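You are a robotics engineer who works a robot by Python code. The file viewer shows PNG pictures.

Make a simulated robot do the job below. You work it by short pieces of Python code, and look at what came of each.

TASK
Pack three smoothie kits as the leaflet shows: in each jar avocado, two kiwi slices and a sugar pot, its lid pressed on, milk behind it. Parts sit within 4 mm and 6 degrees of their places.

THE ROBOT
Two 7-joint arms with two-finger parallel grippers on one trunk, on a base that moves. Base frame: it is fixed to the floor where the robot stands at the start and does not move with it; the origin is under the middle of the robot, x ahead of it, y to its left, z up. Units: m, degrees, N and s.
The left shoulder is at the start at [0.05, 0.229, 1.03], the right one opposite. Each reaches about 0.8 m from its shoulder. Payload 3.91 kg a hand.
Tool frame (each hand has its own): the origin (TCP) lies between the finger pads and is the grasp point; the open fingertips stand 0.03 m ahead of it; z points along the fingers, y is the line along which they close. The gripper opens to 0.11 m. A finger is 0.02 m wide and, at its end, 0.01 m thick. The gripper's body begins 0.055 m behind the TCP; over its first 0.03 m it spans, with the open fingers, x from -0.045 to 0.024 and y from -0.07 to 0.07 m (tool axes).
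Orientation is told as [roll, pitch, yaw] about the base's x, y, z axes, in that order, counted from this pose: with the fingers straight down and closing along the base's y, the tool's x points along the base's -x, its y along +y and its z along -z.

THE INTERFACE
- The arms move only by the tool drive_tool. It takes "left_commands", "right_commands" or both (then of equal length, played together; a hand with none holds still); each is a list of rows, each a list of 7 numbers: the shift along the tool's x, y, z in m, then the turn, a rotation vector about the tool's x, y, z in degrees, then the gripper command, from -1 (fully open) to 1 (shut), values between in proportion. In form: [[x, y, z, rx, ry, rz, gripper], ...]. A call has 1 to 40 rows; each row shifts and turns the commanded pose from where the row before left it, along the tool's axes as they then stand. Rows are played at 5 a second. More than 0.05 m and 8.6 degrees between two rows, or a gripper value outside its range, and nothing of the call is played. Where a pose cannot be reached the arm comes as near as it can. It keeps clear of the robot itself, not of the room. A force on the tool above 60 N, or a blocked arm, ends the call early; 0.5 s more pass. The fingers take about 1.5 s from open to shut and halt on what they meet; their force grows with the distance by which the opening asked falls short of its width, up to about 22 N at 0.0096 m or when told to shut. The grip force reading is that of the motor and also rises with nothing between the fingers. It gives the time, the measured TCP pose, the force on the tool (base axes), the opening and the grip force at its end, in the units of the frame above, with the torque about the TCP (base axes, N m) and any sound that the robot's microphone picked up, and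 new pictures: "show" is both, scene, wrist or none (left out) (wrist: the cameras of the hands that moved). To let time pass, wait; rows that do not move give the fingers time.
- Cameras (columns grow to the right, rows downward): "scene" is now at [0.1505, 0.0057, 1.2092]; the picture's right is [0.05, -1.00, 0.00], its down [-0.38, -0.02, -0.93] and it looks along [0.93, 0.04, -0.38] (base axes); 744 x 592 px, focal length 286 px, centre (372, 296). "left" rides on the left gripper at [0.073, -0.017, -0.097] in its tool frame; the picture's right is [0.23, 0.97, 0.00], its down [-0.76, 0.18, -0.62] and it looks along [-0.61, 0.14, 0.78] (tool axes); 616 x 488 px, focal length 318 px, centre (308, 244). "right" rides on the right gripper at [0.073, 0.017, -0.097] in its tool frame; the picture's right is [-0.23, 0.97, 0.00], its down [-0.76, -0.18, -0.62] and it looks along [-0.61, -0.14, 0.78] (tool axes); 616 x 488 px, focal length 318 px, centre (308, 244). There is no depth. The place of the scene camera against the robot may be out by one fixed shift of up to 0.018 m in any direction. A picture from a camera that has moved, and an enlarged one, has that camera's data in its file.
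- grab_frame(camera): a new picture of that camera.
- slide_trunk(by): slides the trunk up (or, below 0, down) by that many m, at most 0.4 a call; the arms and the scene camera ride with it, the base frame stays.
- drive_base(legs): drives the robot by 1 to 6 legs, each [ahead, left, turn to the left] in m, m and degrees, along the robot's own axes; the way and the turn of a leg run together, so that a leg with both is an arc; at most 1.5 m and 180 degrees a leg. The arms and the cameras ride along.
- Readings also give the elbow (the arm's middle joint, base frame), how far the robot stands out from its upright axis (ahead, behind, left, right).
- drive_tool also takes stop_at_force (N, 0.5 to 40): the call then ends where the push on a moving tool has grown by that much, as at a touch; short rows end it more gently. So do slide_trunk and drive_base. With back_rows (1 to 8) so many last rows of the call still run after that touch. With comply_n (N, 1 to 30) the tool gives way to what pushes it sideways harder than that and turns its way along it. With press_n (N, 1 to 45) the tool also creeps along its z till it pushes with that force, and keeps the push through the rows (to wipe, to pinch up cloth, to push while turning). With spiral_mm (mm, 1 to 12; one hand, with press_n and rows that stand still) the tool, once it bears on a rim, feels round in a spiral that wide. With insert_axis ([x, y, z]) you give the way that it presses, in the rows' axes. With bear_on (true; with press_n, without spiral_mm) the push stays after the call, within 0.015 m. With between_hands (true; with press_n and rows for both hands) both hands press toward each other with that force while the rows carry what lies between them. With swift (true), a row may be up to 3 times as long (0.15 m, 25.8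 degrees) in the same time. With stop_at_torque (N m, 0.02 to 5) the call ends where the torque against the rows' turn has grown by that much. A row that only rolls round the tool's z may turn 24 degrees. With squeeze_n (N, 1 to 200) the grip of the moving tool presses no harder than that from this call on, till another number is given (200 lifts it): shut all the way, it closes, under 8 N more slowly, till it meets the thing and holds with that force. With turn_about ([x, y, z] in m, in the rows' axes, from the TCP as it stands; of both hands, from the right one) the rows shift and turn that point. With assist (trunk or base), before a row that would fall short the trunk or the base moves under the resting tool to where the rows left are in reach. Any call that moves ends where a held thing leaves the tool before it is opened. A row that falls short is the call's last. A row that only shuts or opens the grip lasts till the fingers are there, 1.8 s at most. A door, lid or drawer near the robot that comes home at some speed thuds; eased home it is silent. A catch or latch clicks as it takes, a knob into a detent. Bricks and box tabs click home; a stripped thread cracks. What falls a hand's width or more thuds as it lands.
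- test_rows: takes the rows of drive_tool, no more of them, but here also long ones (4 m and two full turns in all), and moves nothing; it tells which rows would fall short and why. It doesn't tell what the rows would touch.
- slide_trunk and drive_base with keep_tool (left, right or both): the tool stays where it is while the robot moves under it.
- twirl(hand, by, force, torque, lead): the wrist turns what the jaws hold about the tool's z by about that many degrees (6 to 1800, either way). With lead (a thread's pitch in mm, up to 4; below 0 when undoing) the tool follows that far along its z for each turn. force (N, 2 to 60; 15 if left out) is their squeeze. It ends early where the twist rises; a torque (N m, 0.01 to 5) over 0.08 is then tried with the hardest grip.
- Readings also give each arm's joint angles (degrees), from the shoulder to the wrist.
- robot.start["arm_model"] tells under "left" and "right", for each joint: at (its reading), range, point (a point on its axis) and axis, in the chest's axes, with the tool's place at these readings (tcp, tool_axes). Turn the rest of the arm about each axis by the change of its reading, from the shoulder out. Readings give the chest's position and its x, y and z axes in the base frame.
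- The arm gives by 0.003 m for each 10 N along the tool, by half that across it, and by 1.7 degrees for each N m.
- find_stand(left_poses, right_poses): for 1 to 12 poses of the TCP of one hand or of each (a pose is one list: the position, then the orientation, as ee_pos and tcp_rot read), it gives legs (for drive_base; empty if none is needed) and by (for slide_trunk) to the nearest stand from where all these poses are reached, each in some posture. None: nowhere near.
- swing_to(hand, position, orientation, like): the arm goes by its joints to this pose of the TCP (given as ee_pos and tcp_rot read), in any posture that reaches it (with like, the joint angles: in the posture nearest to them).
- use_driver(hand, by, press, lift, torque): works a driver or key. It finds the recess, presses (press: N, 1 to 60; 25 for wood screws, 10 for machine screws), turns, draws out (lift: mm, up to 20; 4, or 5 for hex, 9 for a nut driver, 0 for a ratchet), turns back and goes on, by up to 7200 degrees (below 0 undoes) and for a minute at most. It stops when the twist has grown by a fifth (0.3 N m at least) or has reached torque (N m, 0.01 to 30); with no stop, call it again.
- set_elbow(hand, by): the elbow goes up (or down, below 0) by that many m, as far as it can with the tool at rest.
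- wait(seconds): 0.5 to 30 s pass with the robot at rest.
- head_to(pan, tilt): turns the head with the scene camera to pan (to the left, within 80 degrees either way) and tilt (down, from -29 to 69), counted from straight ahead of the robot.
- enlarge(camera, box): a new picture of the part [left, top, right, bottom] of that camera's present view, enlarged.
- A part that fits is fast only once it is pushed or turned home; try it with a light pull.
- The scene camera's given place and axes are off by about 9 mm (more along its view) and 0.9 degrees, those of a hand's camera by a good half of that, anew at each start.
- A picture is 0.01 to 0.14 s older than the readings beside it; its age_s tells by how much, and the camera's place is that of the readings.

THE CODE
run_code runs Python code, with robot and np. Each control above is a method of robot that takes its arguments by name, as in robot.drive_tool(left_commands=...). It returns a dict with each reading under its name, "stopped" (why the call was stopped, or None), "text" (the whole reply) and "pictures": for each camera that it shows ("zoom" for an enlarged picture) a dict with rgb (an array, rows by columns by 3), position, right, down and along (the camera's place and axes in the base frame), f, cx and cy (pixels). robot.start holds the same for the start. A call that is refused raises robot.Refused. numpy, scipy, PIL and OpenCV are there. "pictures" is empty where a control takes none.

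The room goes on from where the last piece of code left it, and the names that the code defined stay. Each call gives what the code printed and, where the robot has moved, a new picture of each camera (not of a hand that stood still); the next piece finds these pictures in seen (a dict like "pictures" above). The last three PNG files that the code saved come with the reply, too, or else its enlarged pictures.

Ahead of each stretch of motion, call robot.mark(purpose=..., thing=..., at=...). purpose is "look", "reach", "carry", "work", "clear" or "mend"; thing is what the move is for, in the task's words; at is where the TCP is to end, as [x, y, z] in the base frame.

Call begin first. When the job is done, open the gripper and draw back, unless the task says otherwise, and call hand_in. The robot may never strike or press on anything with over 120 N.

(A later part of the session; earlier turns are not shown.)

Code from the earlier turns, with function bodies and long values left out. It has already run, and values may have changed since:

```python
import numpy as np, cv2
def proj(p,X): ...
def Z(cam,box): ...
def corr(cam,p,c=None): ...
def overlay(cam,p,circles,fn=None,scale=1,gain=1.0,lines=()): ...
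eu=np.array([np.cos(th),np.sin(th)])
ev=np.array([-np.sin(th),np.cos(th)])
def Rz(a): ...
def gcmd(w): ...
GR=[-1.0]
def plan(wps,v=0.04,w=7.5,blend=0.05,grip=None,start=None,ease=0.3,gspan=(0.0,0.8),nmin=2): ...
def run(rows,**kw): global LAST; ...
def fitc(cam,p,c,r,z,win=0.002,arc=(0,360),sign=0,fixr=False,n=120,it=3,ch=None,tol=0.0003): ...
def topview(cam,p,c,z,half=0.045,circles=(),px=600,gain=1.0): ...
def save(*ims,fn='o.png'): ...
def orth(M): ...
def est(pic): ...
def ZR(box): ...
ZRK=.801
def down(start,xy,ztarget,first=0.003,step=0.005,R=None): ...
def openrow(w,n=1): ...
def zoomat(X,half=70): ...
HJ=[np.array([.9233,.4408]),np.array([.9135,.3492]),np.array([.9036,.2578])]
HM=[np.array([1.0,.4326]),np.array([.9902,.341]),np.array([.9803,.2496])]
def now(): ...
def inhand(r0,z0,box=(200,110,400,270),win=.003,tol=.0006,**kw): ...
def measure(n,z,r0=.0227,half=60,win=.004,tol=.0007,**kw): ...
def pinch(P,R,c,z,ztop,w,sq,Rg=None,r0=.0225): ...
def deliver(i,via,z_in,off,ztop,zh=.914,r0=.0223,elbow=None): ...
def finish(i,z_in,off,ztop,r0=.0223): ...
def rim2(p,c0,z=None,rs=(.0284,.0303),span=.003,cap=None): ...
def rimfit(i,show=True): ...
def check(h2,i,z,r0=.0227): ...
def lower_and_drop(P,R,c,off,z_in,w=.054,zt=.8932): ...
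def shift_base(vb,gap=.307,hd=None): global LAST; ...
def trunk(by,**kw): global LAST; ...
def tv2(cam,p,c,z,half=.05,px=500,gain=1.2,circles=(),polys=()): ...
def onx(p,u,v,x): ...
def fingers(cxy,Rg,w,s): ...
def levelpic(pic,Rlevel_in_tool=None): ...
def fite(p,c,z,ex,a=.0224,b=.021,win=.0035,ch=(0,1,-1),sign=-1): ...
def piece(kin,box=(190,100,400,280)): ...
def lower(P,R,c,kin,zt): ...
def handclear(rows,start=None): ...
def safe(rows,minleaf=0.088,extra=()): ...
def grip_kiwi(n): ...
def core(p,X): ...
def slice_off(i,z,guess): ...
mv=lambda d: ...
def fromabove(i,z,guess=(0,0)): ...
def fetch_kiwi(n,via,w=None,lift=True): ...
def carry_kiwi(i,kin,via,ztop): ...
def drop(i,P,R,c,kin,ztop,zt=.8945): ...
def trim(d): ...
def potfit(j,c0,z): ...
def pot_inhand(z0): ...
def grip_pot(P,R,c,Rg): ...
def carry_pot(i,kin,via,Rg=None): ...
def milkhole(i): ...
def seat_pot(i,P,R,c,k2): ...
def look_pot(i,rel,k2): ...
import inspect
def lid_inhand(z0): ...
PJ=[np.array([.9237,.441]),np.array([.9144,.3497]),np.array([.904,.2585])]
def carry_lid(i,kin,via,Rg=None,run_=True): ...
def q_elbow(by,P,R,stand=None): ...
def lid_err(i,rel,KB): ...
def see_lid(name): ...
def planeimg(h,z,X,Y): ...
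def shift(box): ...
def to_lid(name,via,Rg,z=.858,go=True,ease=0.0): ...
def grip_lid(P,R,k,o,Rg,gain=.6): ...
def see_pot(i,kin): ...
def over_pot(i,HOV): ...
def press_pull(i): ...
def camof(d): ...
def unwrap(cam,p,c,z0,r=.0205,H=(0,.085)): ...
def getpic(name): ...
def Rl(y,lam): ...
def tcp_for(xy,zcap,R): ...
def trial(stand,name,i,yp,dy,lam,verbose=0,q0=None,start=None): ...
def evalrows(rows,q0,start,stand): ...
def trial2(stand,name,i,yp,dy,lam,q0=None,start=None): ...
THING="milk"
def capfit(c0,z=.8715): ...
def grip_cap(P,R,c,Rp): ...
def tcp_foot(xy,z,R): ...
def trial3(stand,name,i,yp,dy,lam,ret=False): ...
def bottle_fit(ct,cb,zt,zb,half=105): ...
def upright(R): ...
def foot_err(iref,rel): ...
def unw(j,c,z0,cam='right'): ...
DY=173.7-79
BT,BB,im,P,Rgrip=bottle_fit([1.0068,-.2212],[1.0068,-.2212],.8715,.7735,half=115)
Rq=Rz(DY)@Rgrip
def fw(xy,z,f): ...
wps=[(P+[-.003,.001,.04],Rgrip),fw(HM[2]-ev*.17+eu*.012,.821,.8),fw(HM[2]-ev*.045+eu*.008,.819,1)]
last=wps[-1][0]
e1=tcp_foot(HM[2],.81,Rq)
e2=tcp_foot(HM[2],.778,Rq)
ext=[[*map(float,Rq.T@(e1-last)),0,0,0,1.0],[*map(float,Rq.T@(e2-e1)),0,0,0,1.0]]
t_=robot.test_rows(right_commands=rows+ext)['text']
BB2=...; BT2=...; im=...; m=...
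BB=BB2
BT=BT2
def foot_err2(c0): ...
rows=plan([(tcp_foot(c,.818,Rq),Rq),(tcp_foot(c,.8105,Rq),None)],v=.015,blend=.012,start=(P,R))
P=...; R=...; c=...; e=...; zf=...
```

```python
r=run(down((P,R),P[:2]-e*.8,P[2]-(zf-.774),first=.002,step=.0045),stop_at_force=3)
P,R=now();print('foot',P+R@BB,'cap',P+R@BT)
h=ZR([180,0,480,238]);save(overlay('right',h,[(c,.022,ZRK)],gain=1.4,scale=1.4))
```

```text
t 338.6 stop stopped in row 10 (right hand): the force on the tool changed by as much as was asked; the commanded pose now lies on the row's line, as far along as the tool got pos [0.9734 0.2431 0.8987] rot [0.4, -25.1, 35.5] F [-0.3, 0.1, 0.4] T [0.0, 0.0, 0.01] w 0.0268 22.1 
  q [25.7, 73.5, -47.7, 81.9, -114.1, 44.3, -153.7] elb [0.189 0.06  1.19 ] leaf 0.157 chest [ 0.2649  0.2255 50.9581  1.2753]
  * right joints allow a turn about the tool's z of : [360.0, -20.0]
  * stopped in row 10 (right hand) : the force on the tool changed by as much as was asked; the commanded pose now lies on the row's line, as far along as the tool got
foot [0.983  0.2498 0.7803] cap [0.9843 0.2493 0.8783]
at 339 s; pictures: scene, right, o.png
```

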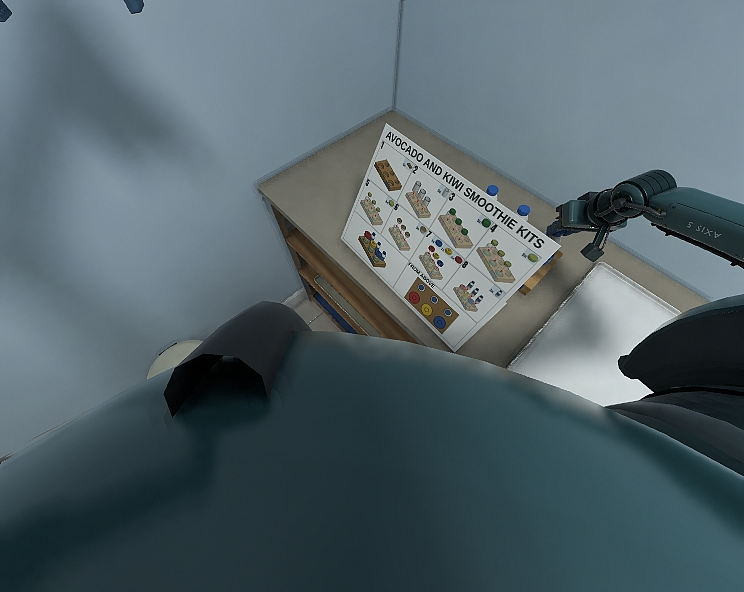

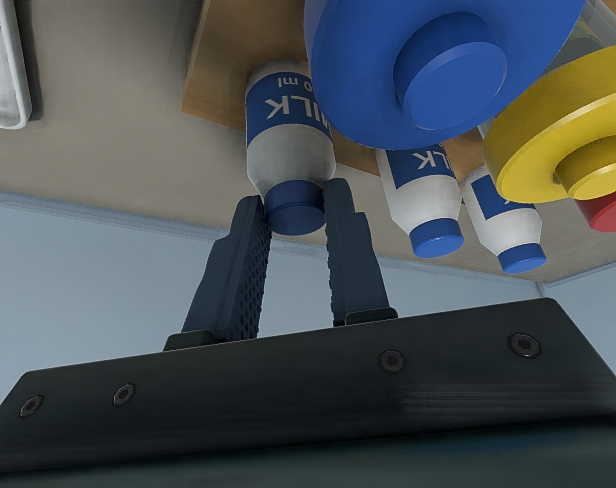

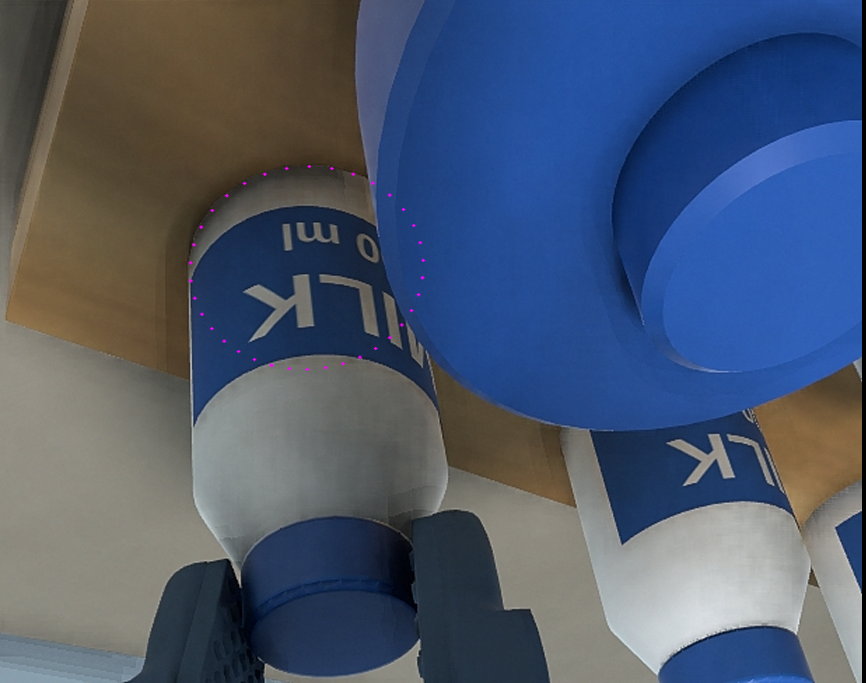

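```python
P,R=now();g_=GR[0];GR[0]=gcmd(.044);end=[.875,.105,.975]
rows=openrow(.044)+plan([([P[0]-.004,P[1]-.003,.95],R),(end,Rl(44,-25))],blend=.02,start=(P,R),grip=-1.0,gspan=(.45,1.0),v=.03);GR[0]=g_
if safe(rows):
    robot.mark(purpose="clear",thing=THING,at=end)
    r=run(rows)
    a=zoomat([.93,.33,.84],120);save(overlay('right',a,[],gain=1.4,scale=2))
```

```text
hand to leaflet 0.078
sim: rows 11 min leaf 0.158 margins [81. 33. 81. 32. 50. 68. 11.] err 0.0001 end [  15.  114.  -66.  112.  -93.   12. -161.]
t 341.3 stop None pos [0.873  0.1055 0.9757] rot [-0.1, -25.4, 43.6] F [0.0, -0.2, -0.4] T [0.0, 0.01, -0.02] w 0.11 0.0 
  q [15.0, 114.5, -66.5, 112.7, -96.3, 11.8, -157.9] elb [ 0.145 -0.003  1.386] leaf 0.231 chest [ 0.265   0.2255 50.9545  1.2753]
  * right joints allow a turn about the tool's z of : [330.0, -90.0]
at 341 s; pictures: scene, right, o.png
```

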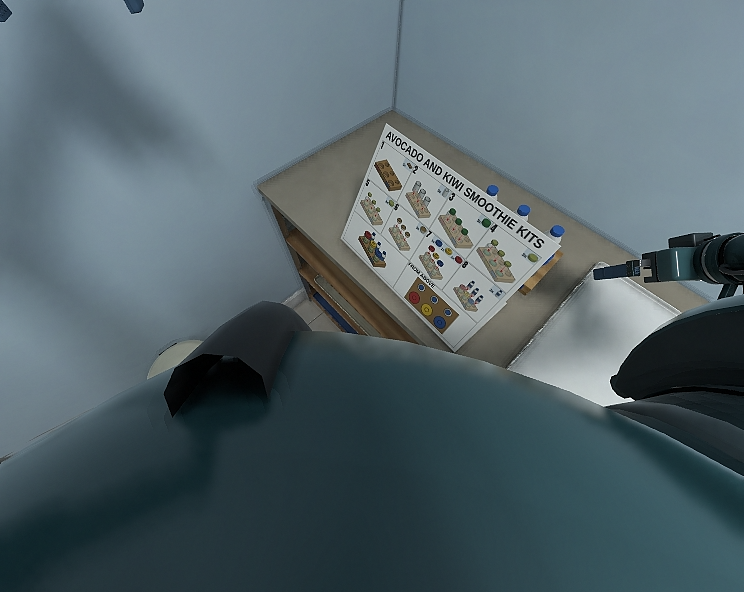

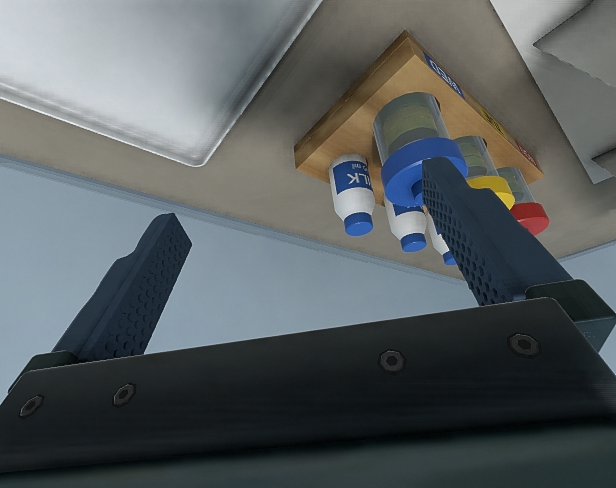

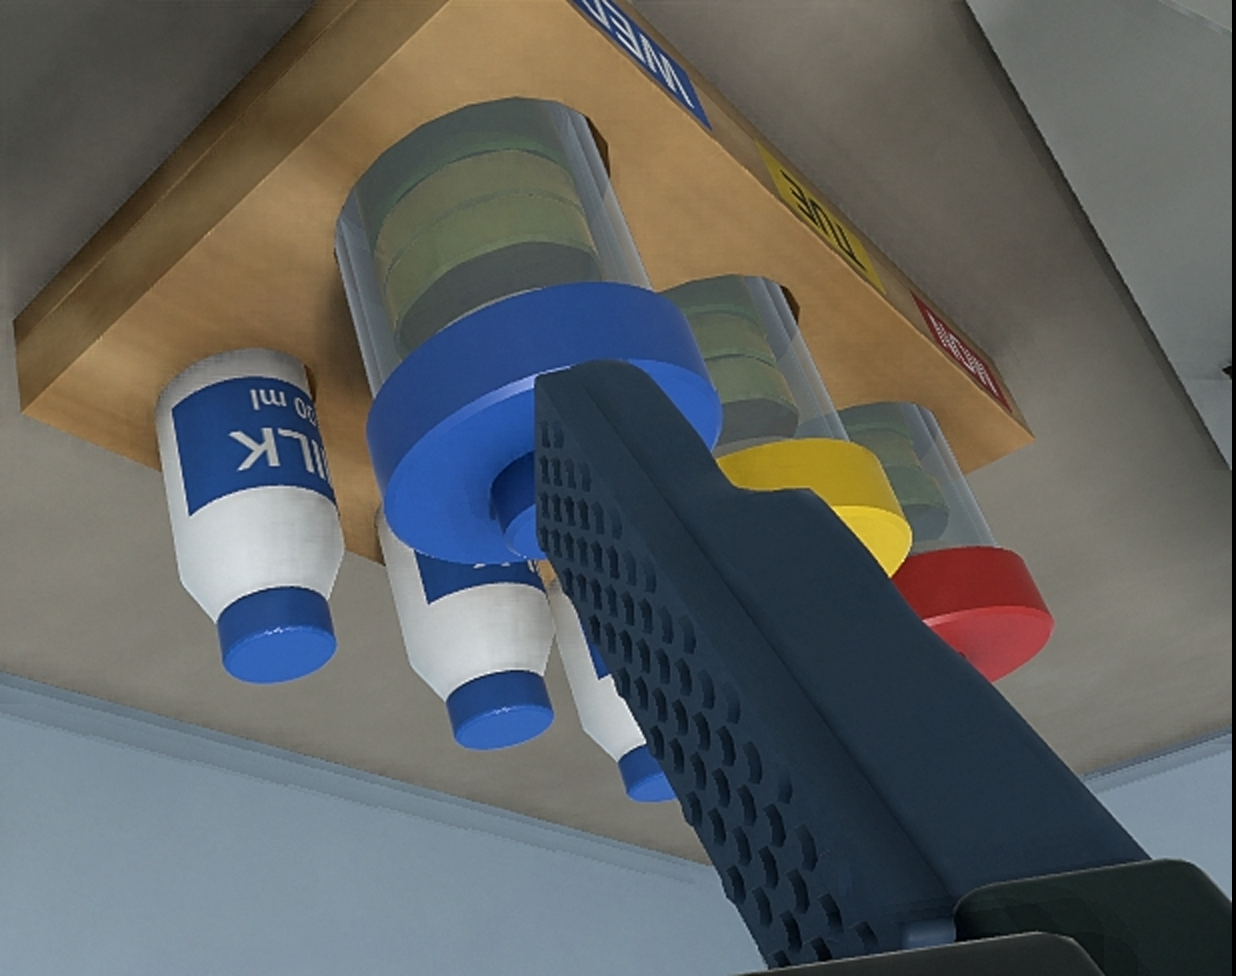

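```python
ims=[]
for i,hf in ((2,62),(1,46),(0,42)):
    a=zoomat([*PJ[i],.835],hf);cs=[(PJ[i],.0333,.853),(PJ[i],.0333,.8725)]
    im=overlay('right',a,cs,gain=1.0);g=a['rgb'].astype(float);im2=np.clip((g-50)*3.0,0,255).astype(np.uint8)
    ims.append(np.vstack([im[::-1,::-1],im2[::-1,::-1]]))
save(*ims)
a=zoomat([*HM[1],.85],70)
for i in range(3):
    try: k=fitc('right',a,HM[i],.0139,.8785,win=.004,tol=.0005,fixr=True,ch=[1,0,-1],sign=1);print(i,((k[0]-HM[i])*1000).round(1),k[2])
    except Exception as ex: print(i,ex)
save(overlay('right',a,[(HM[i],.0139,.8785) for i in range(3)],gain=1.2,scale=1.4),Z("scene",[470,170,590,266])['rgb'],fn='p.png')
```

```text
0 [2.2 1.5] 0.46
1 [1.6 2. ] 0.6
2 [1.5 0.3] 0.64
at 341 s; pictures: o.png, p.png
```

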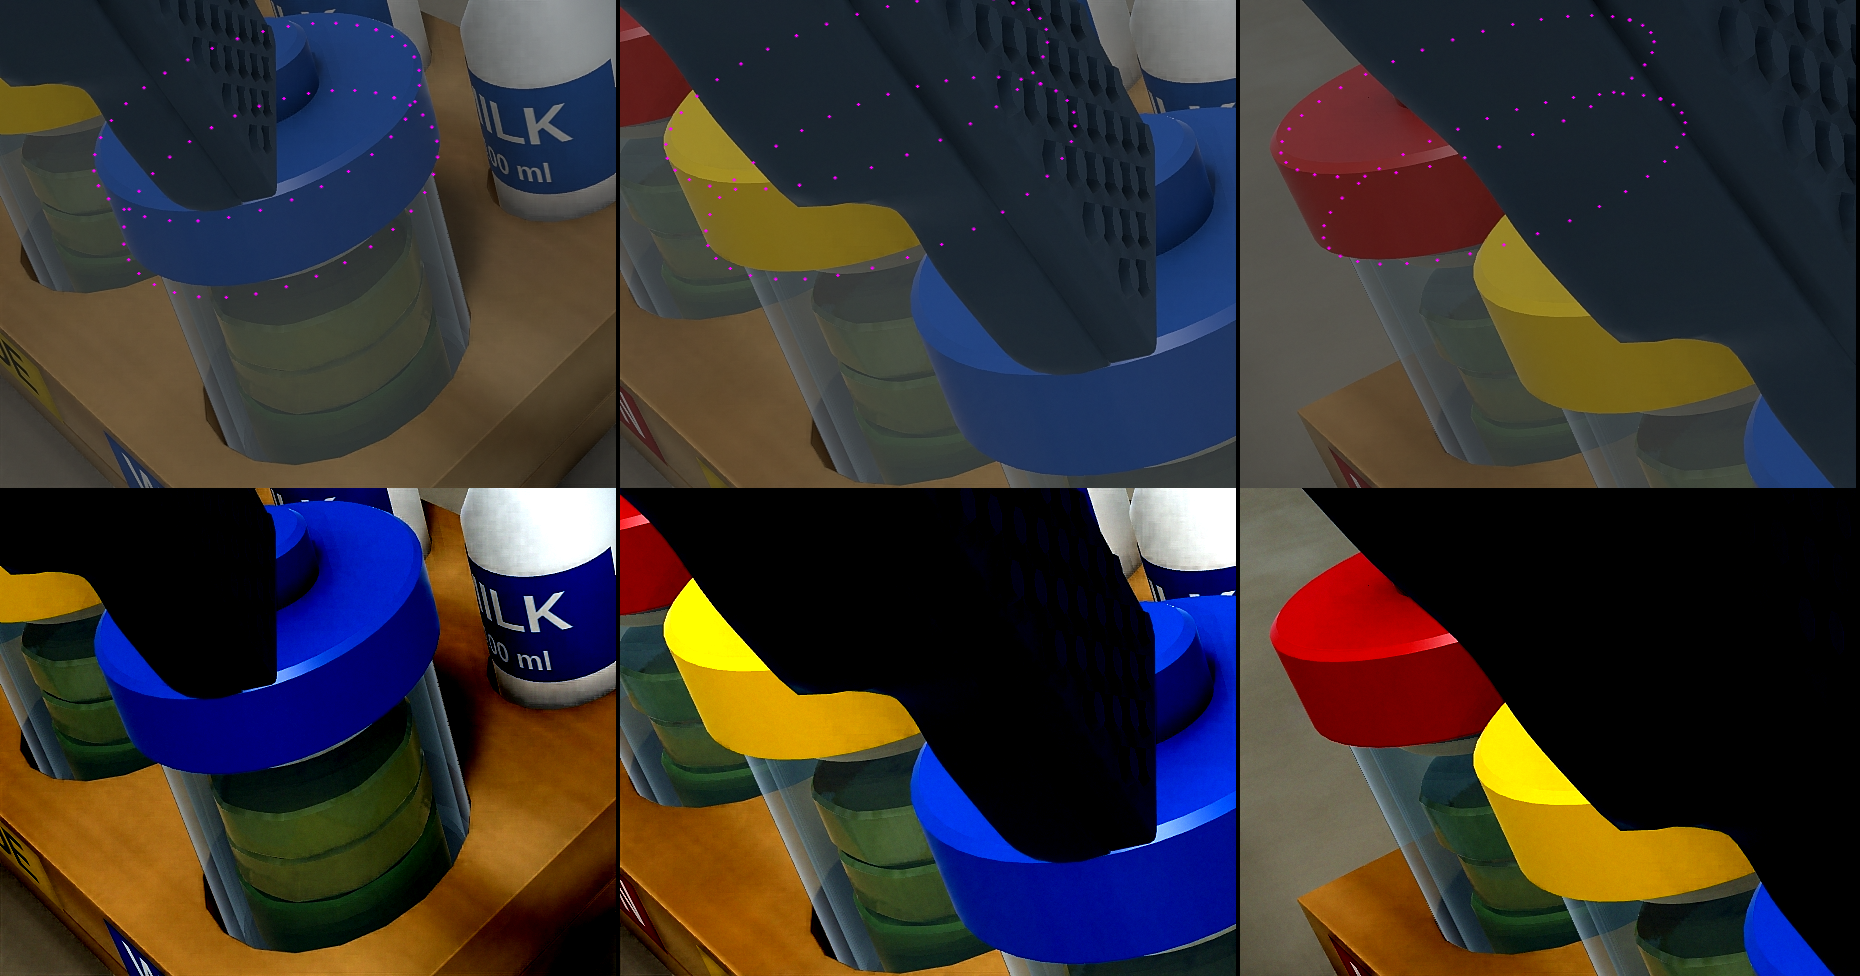

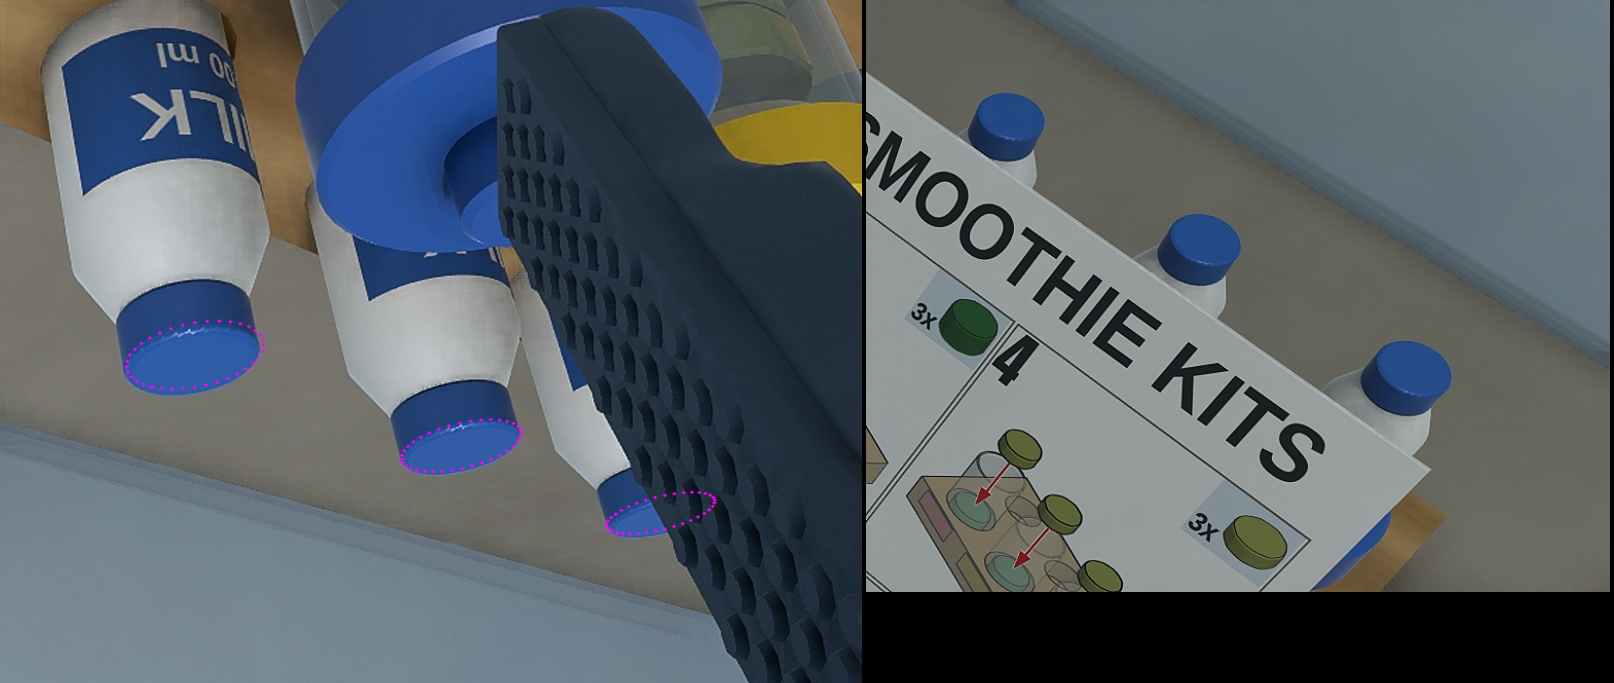

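```python
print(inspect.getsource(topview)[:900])
def sideview(p,c,half=.04,z0=.79,z1=.885,s=.0001):
    q=corr('right',p);v=np.array(c[:2])-q['position'][:2];v/=np.linalg.norm(v);t=np.array([v[1],-v[0]])
    a=np.arange(-half,half,s);zz=np.arange(z1,z0,-s);X=np.stack(np.broadcast_arrays(c[0]+a[None]*t[0],c[1]+a[None]*t[1],zz[:,None]),-1)
    uv=proj(q,X)-.5;T=cv2.remap(p['rgb'],uv[...,0].astype(np.float32),uv[...,1].astype(np.float32),cv2.INTER_CUBIC);return T,t
out=[]
for i,hf in ((2,66),(1,52),(0,44)):
    As=[zoomat([*HJ[i],.83],hf) for _ in range(4)];a=dict(As[0]);a['rgb']=np.mean([x['rgb'] for x in As],0).astype(np.float32)
    T,t=sideview(a,HJ[i],z0=.77,z1=.88,s=.000125);print(i,'right of picture =',t.round(2))
    T=np.clip((T-45)*2.8,0,255).astype(np.uint8).copy()
    for mm in range(-35,36,5):
        x=int((mm/1000+.04)/.000125);cv2.line(T,(x,0),(x,T.shape[0]),(255,255,255),1) if mm==0 else [cv2.line(T,(x,y),(x,y+6),(255,0,255),1) for y in range(0,T.shape[0],60)]
        cv2.putText(T,str(mm),(x-8,T.shape[0]-5),0,.33,(255,255,255))
    out.append(T)
save(*out)
```

```text
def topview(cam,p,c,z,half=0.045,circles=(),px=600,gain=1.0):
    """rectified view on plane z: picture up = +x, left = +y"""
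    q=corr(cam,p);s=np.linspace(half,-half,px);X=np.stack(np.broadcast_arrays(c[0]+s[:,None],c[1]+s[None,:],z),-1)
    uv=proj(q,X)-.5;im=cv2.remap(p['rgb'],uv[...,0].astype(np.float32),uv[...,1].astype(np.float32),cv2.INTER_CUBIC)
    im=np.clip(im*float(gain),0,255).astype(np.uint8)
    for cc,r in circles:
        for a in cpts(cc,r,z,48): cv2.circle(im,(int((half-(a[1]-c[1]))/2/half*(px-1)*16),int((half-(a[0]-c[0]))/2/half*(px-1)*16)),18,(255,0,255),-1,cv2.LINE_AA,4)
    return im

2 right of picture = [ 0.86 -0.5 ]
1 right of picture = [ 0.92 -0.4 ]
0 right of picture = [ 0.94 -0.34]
at 341 s; pictures: o.png
```

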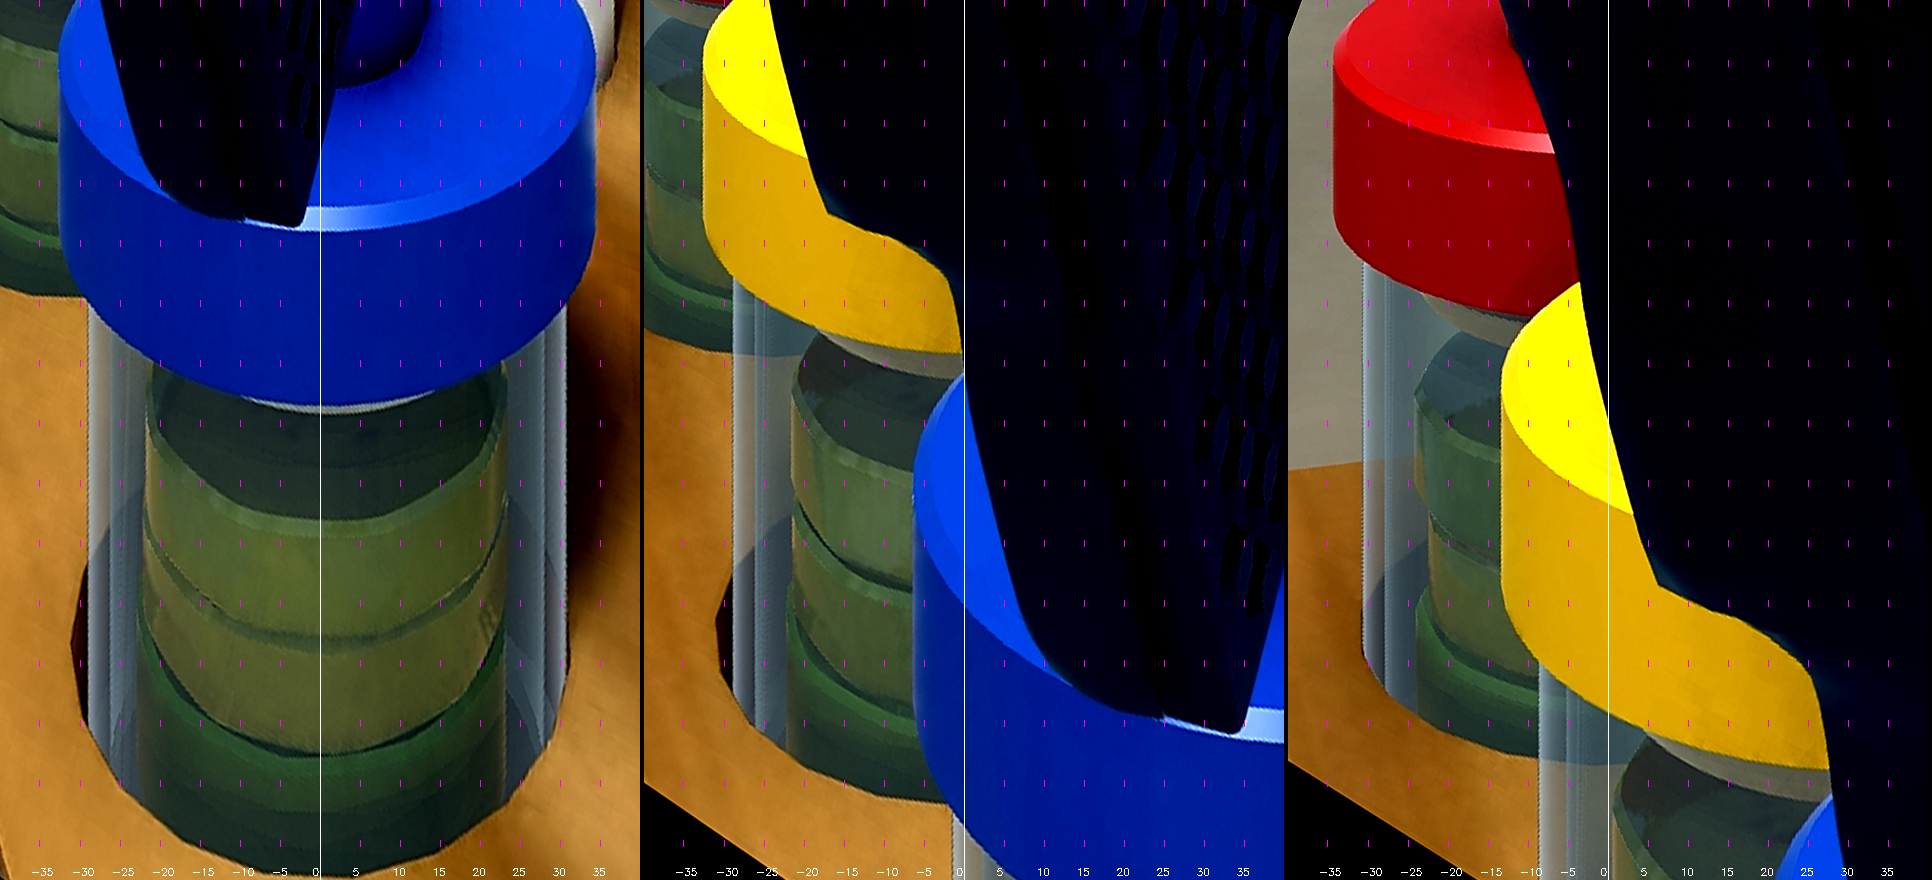

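Request:
hand_in()

```text
Handed in.
```

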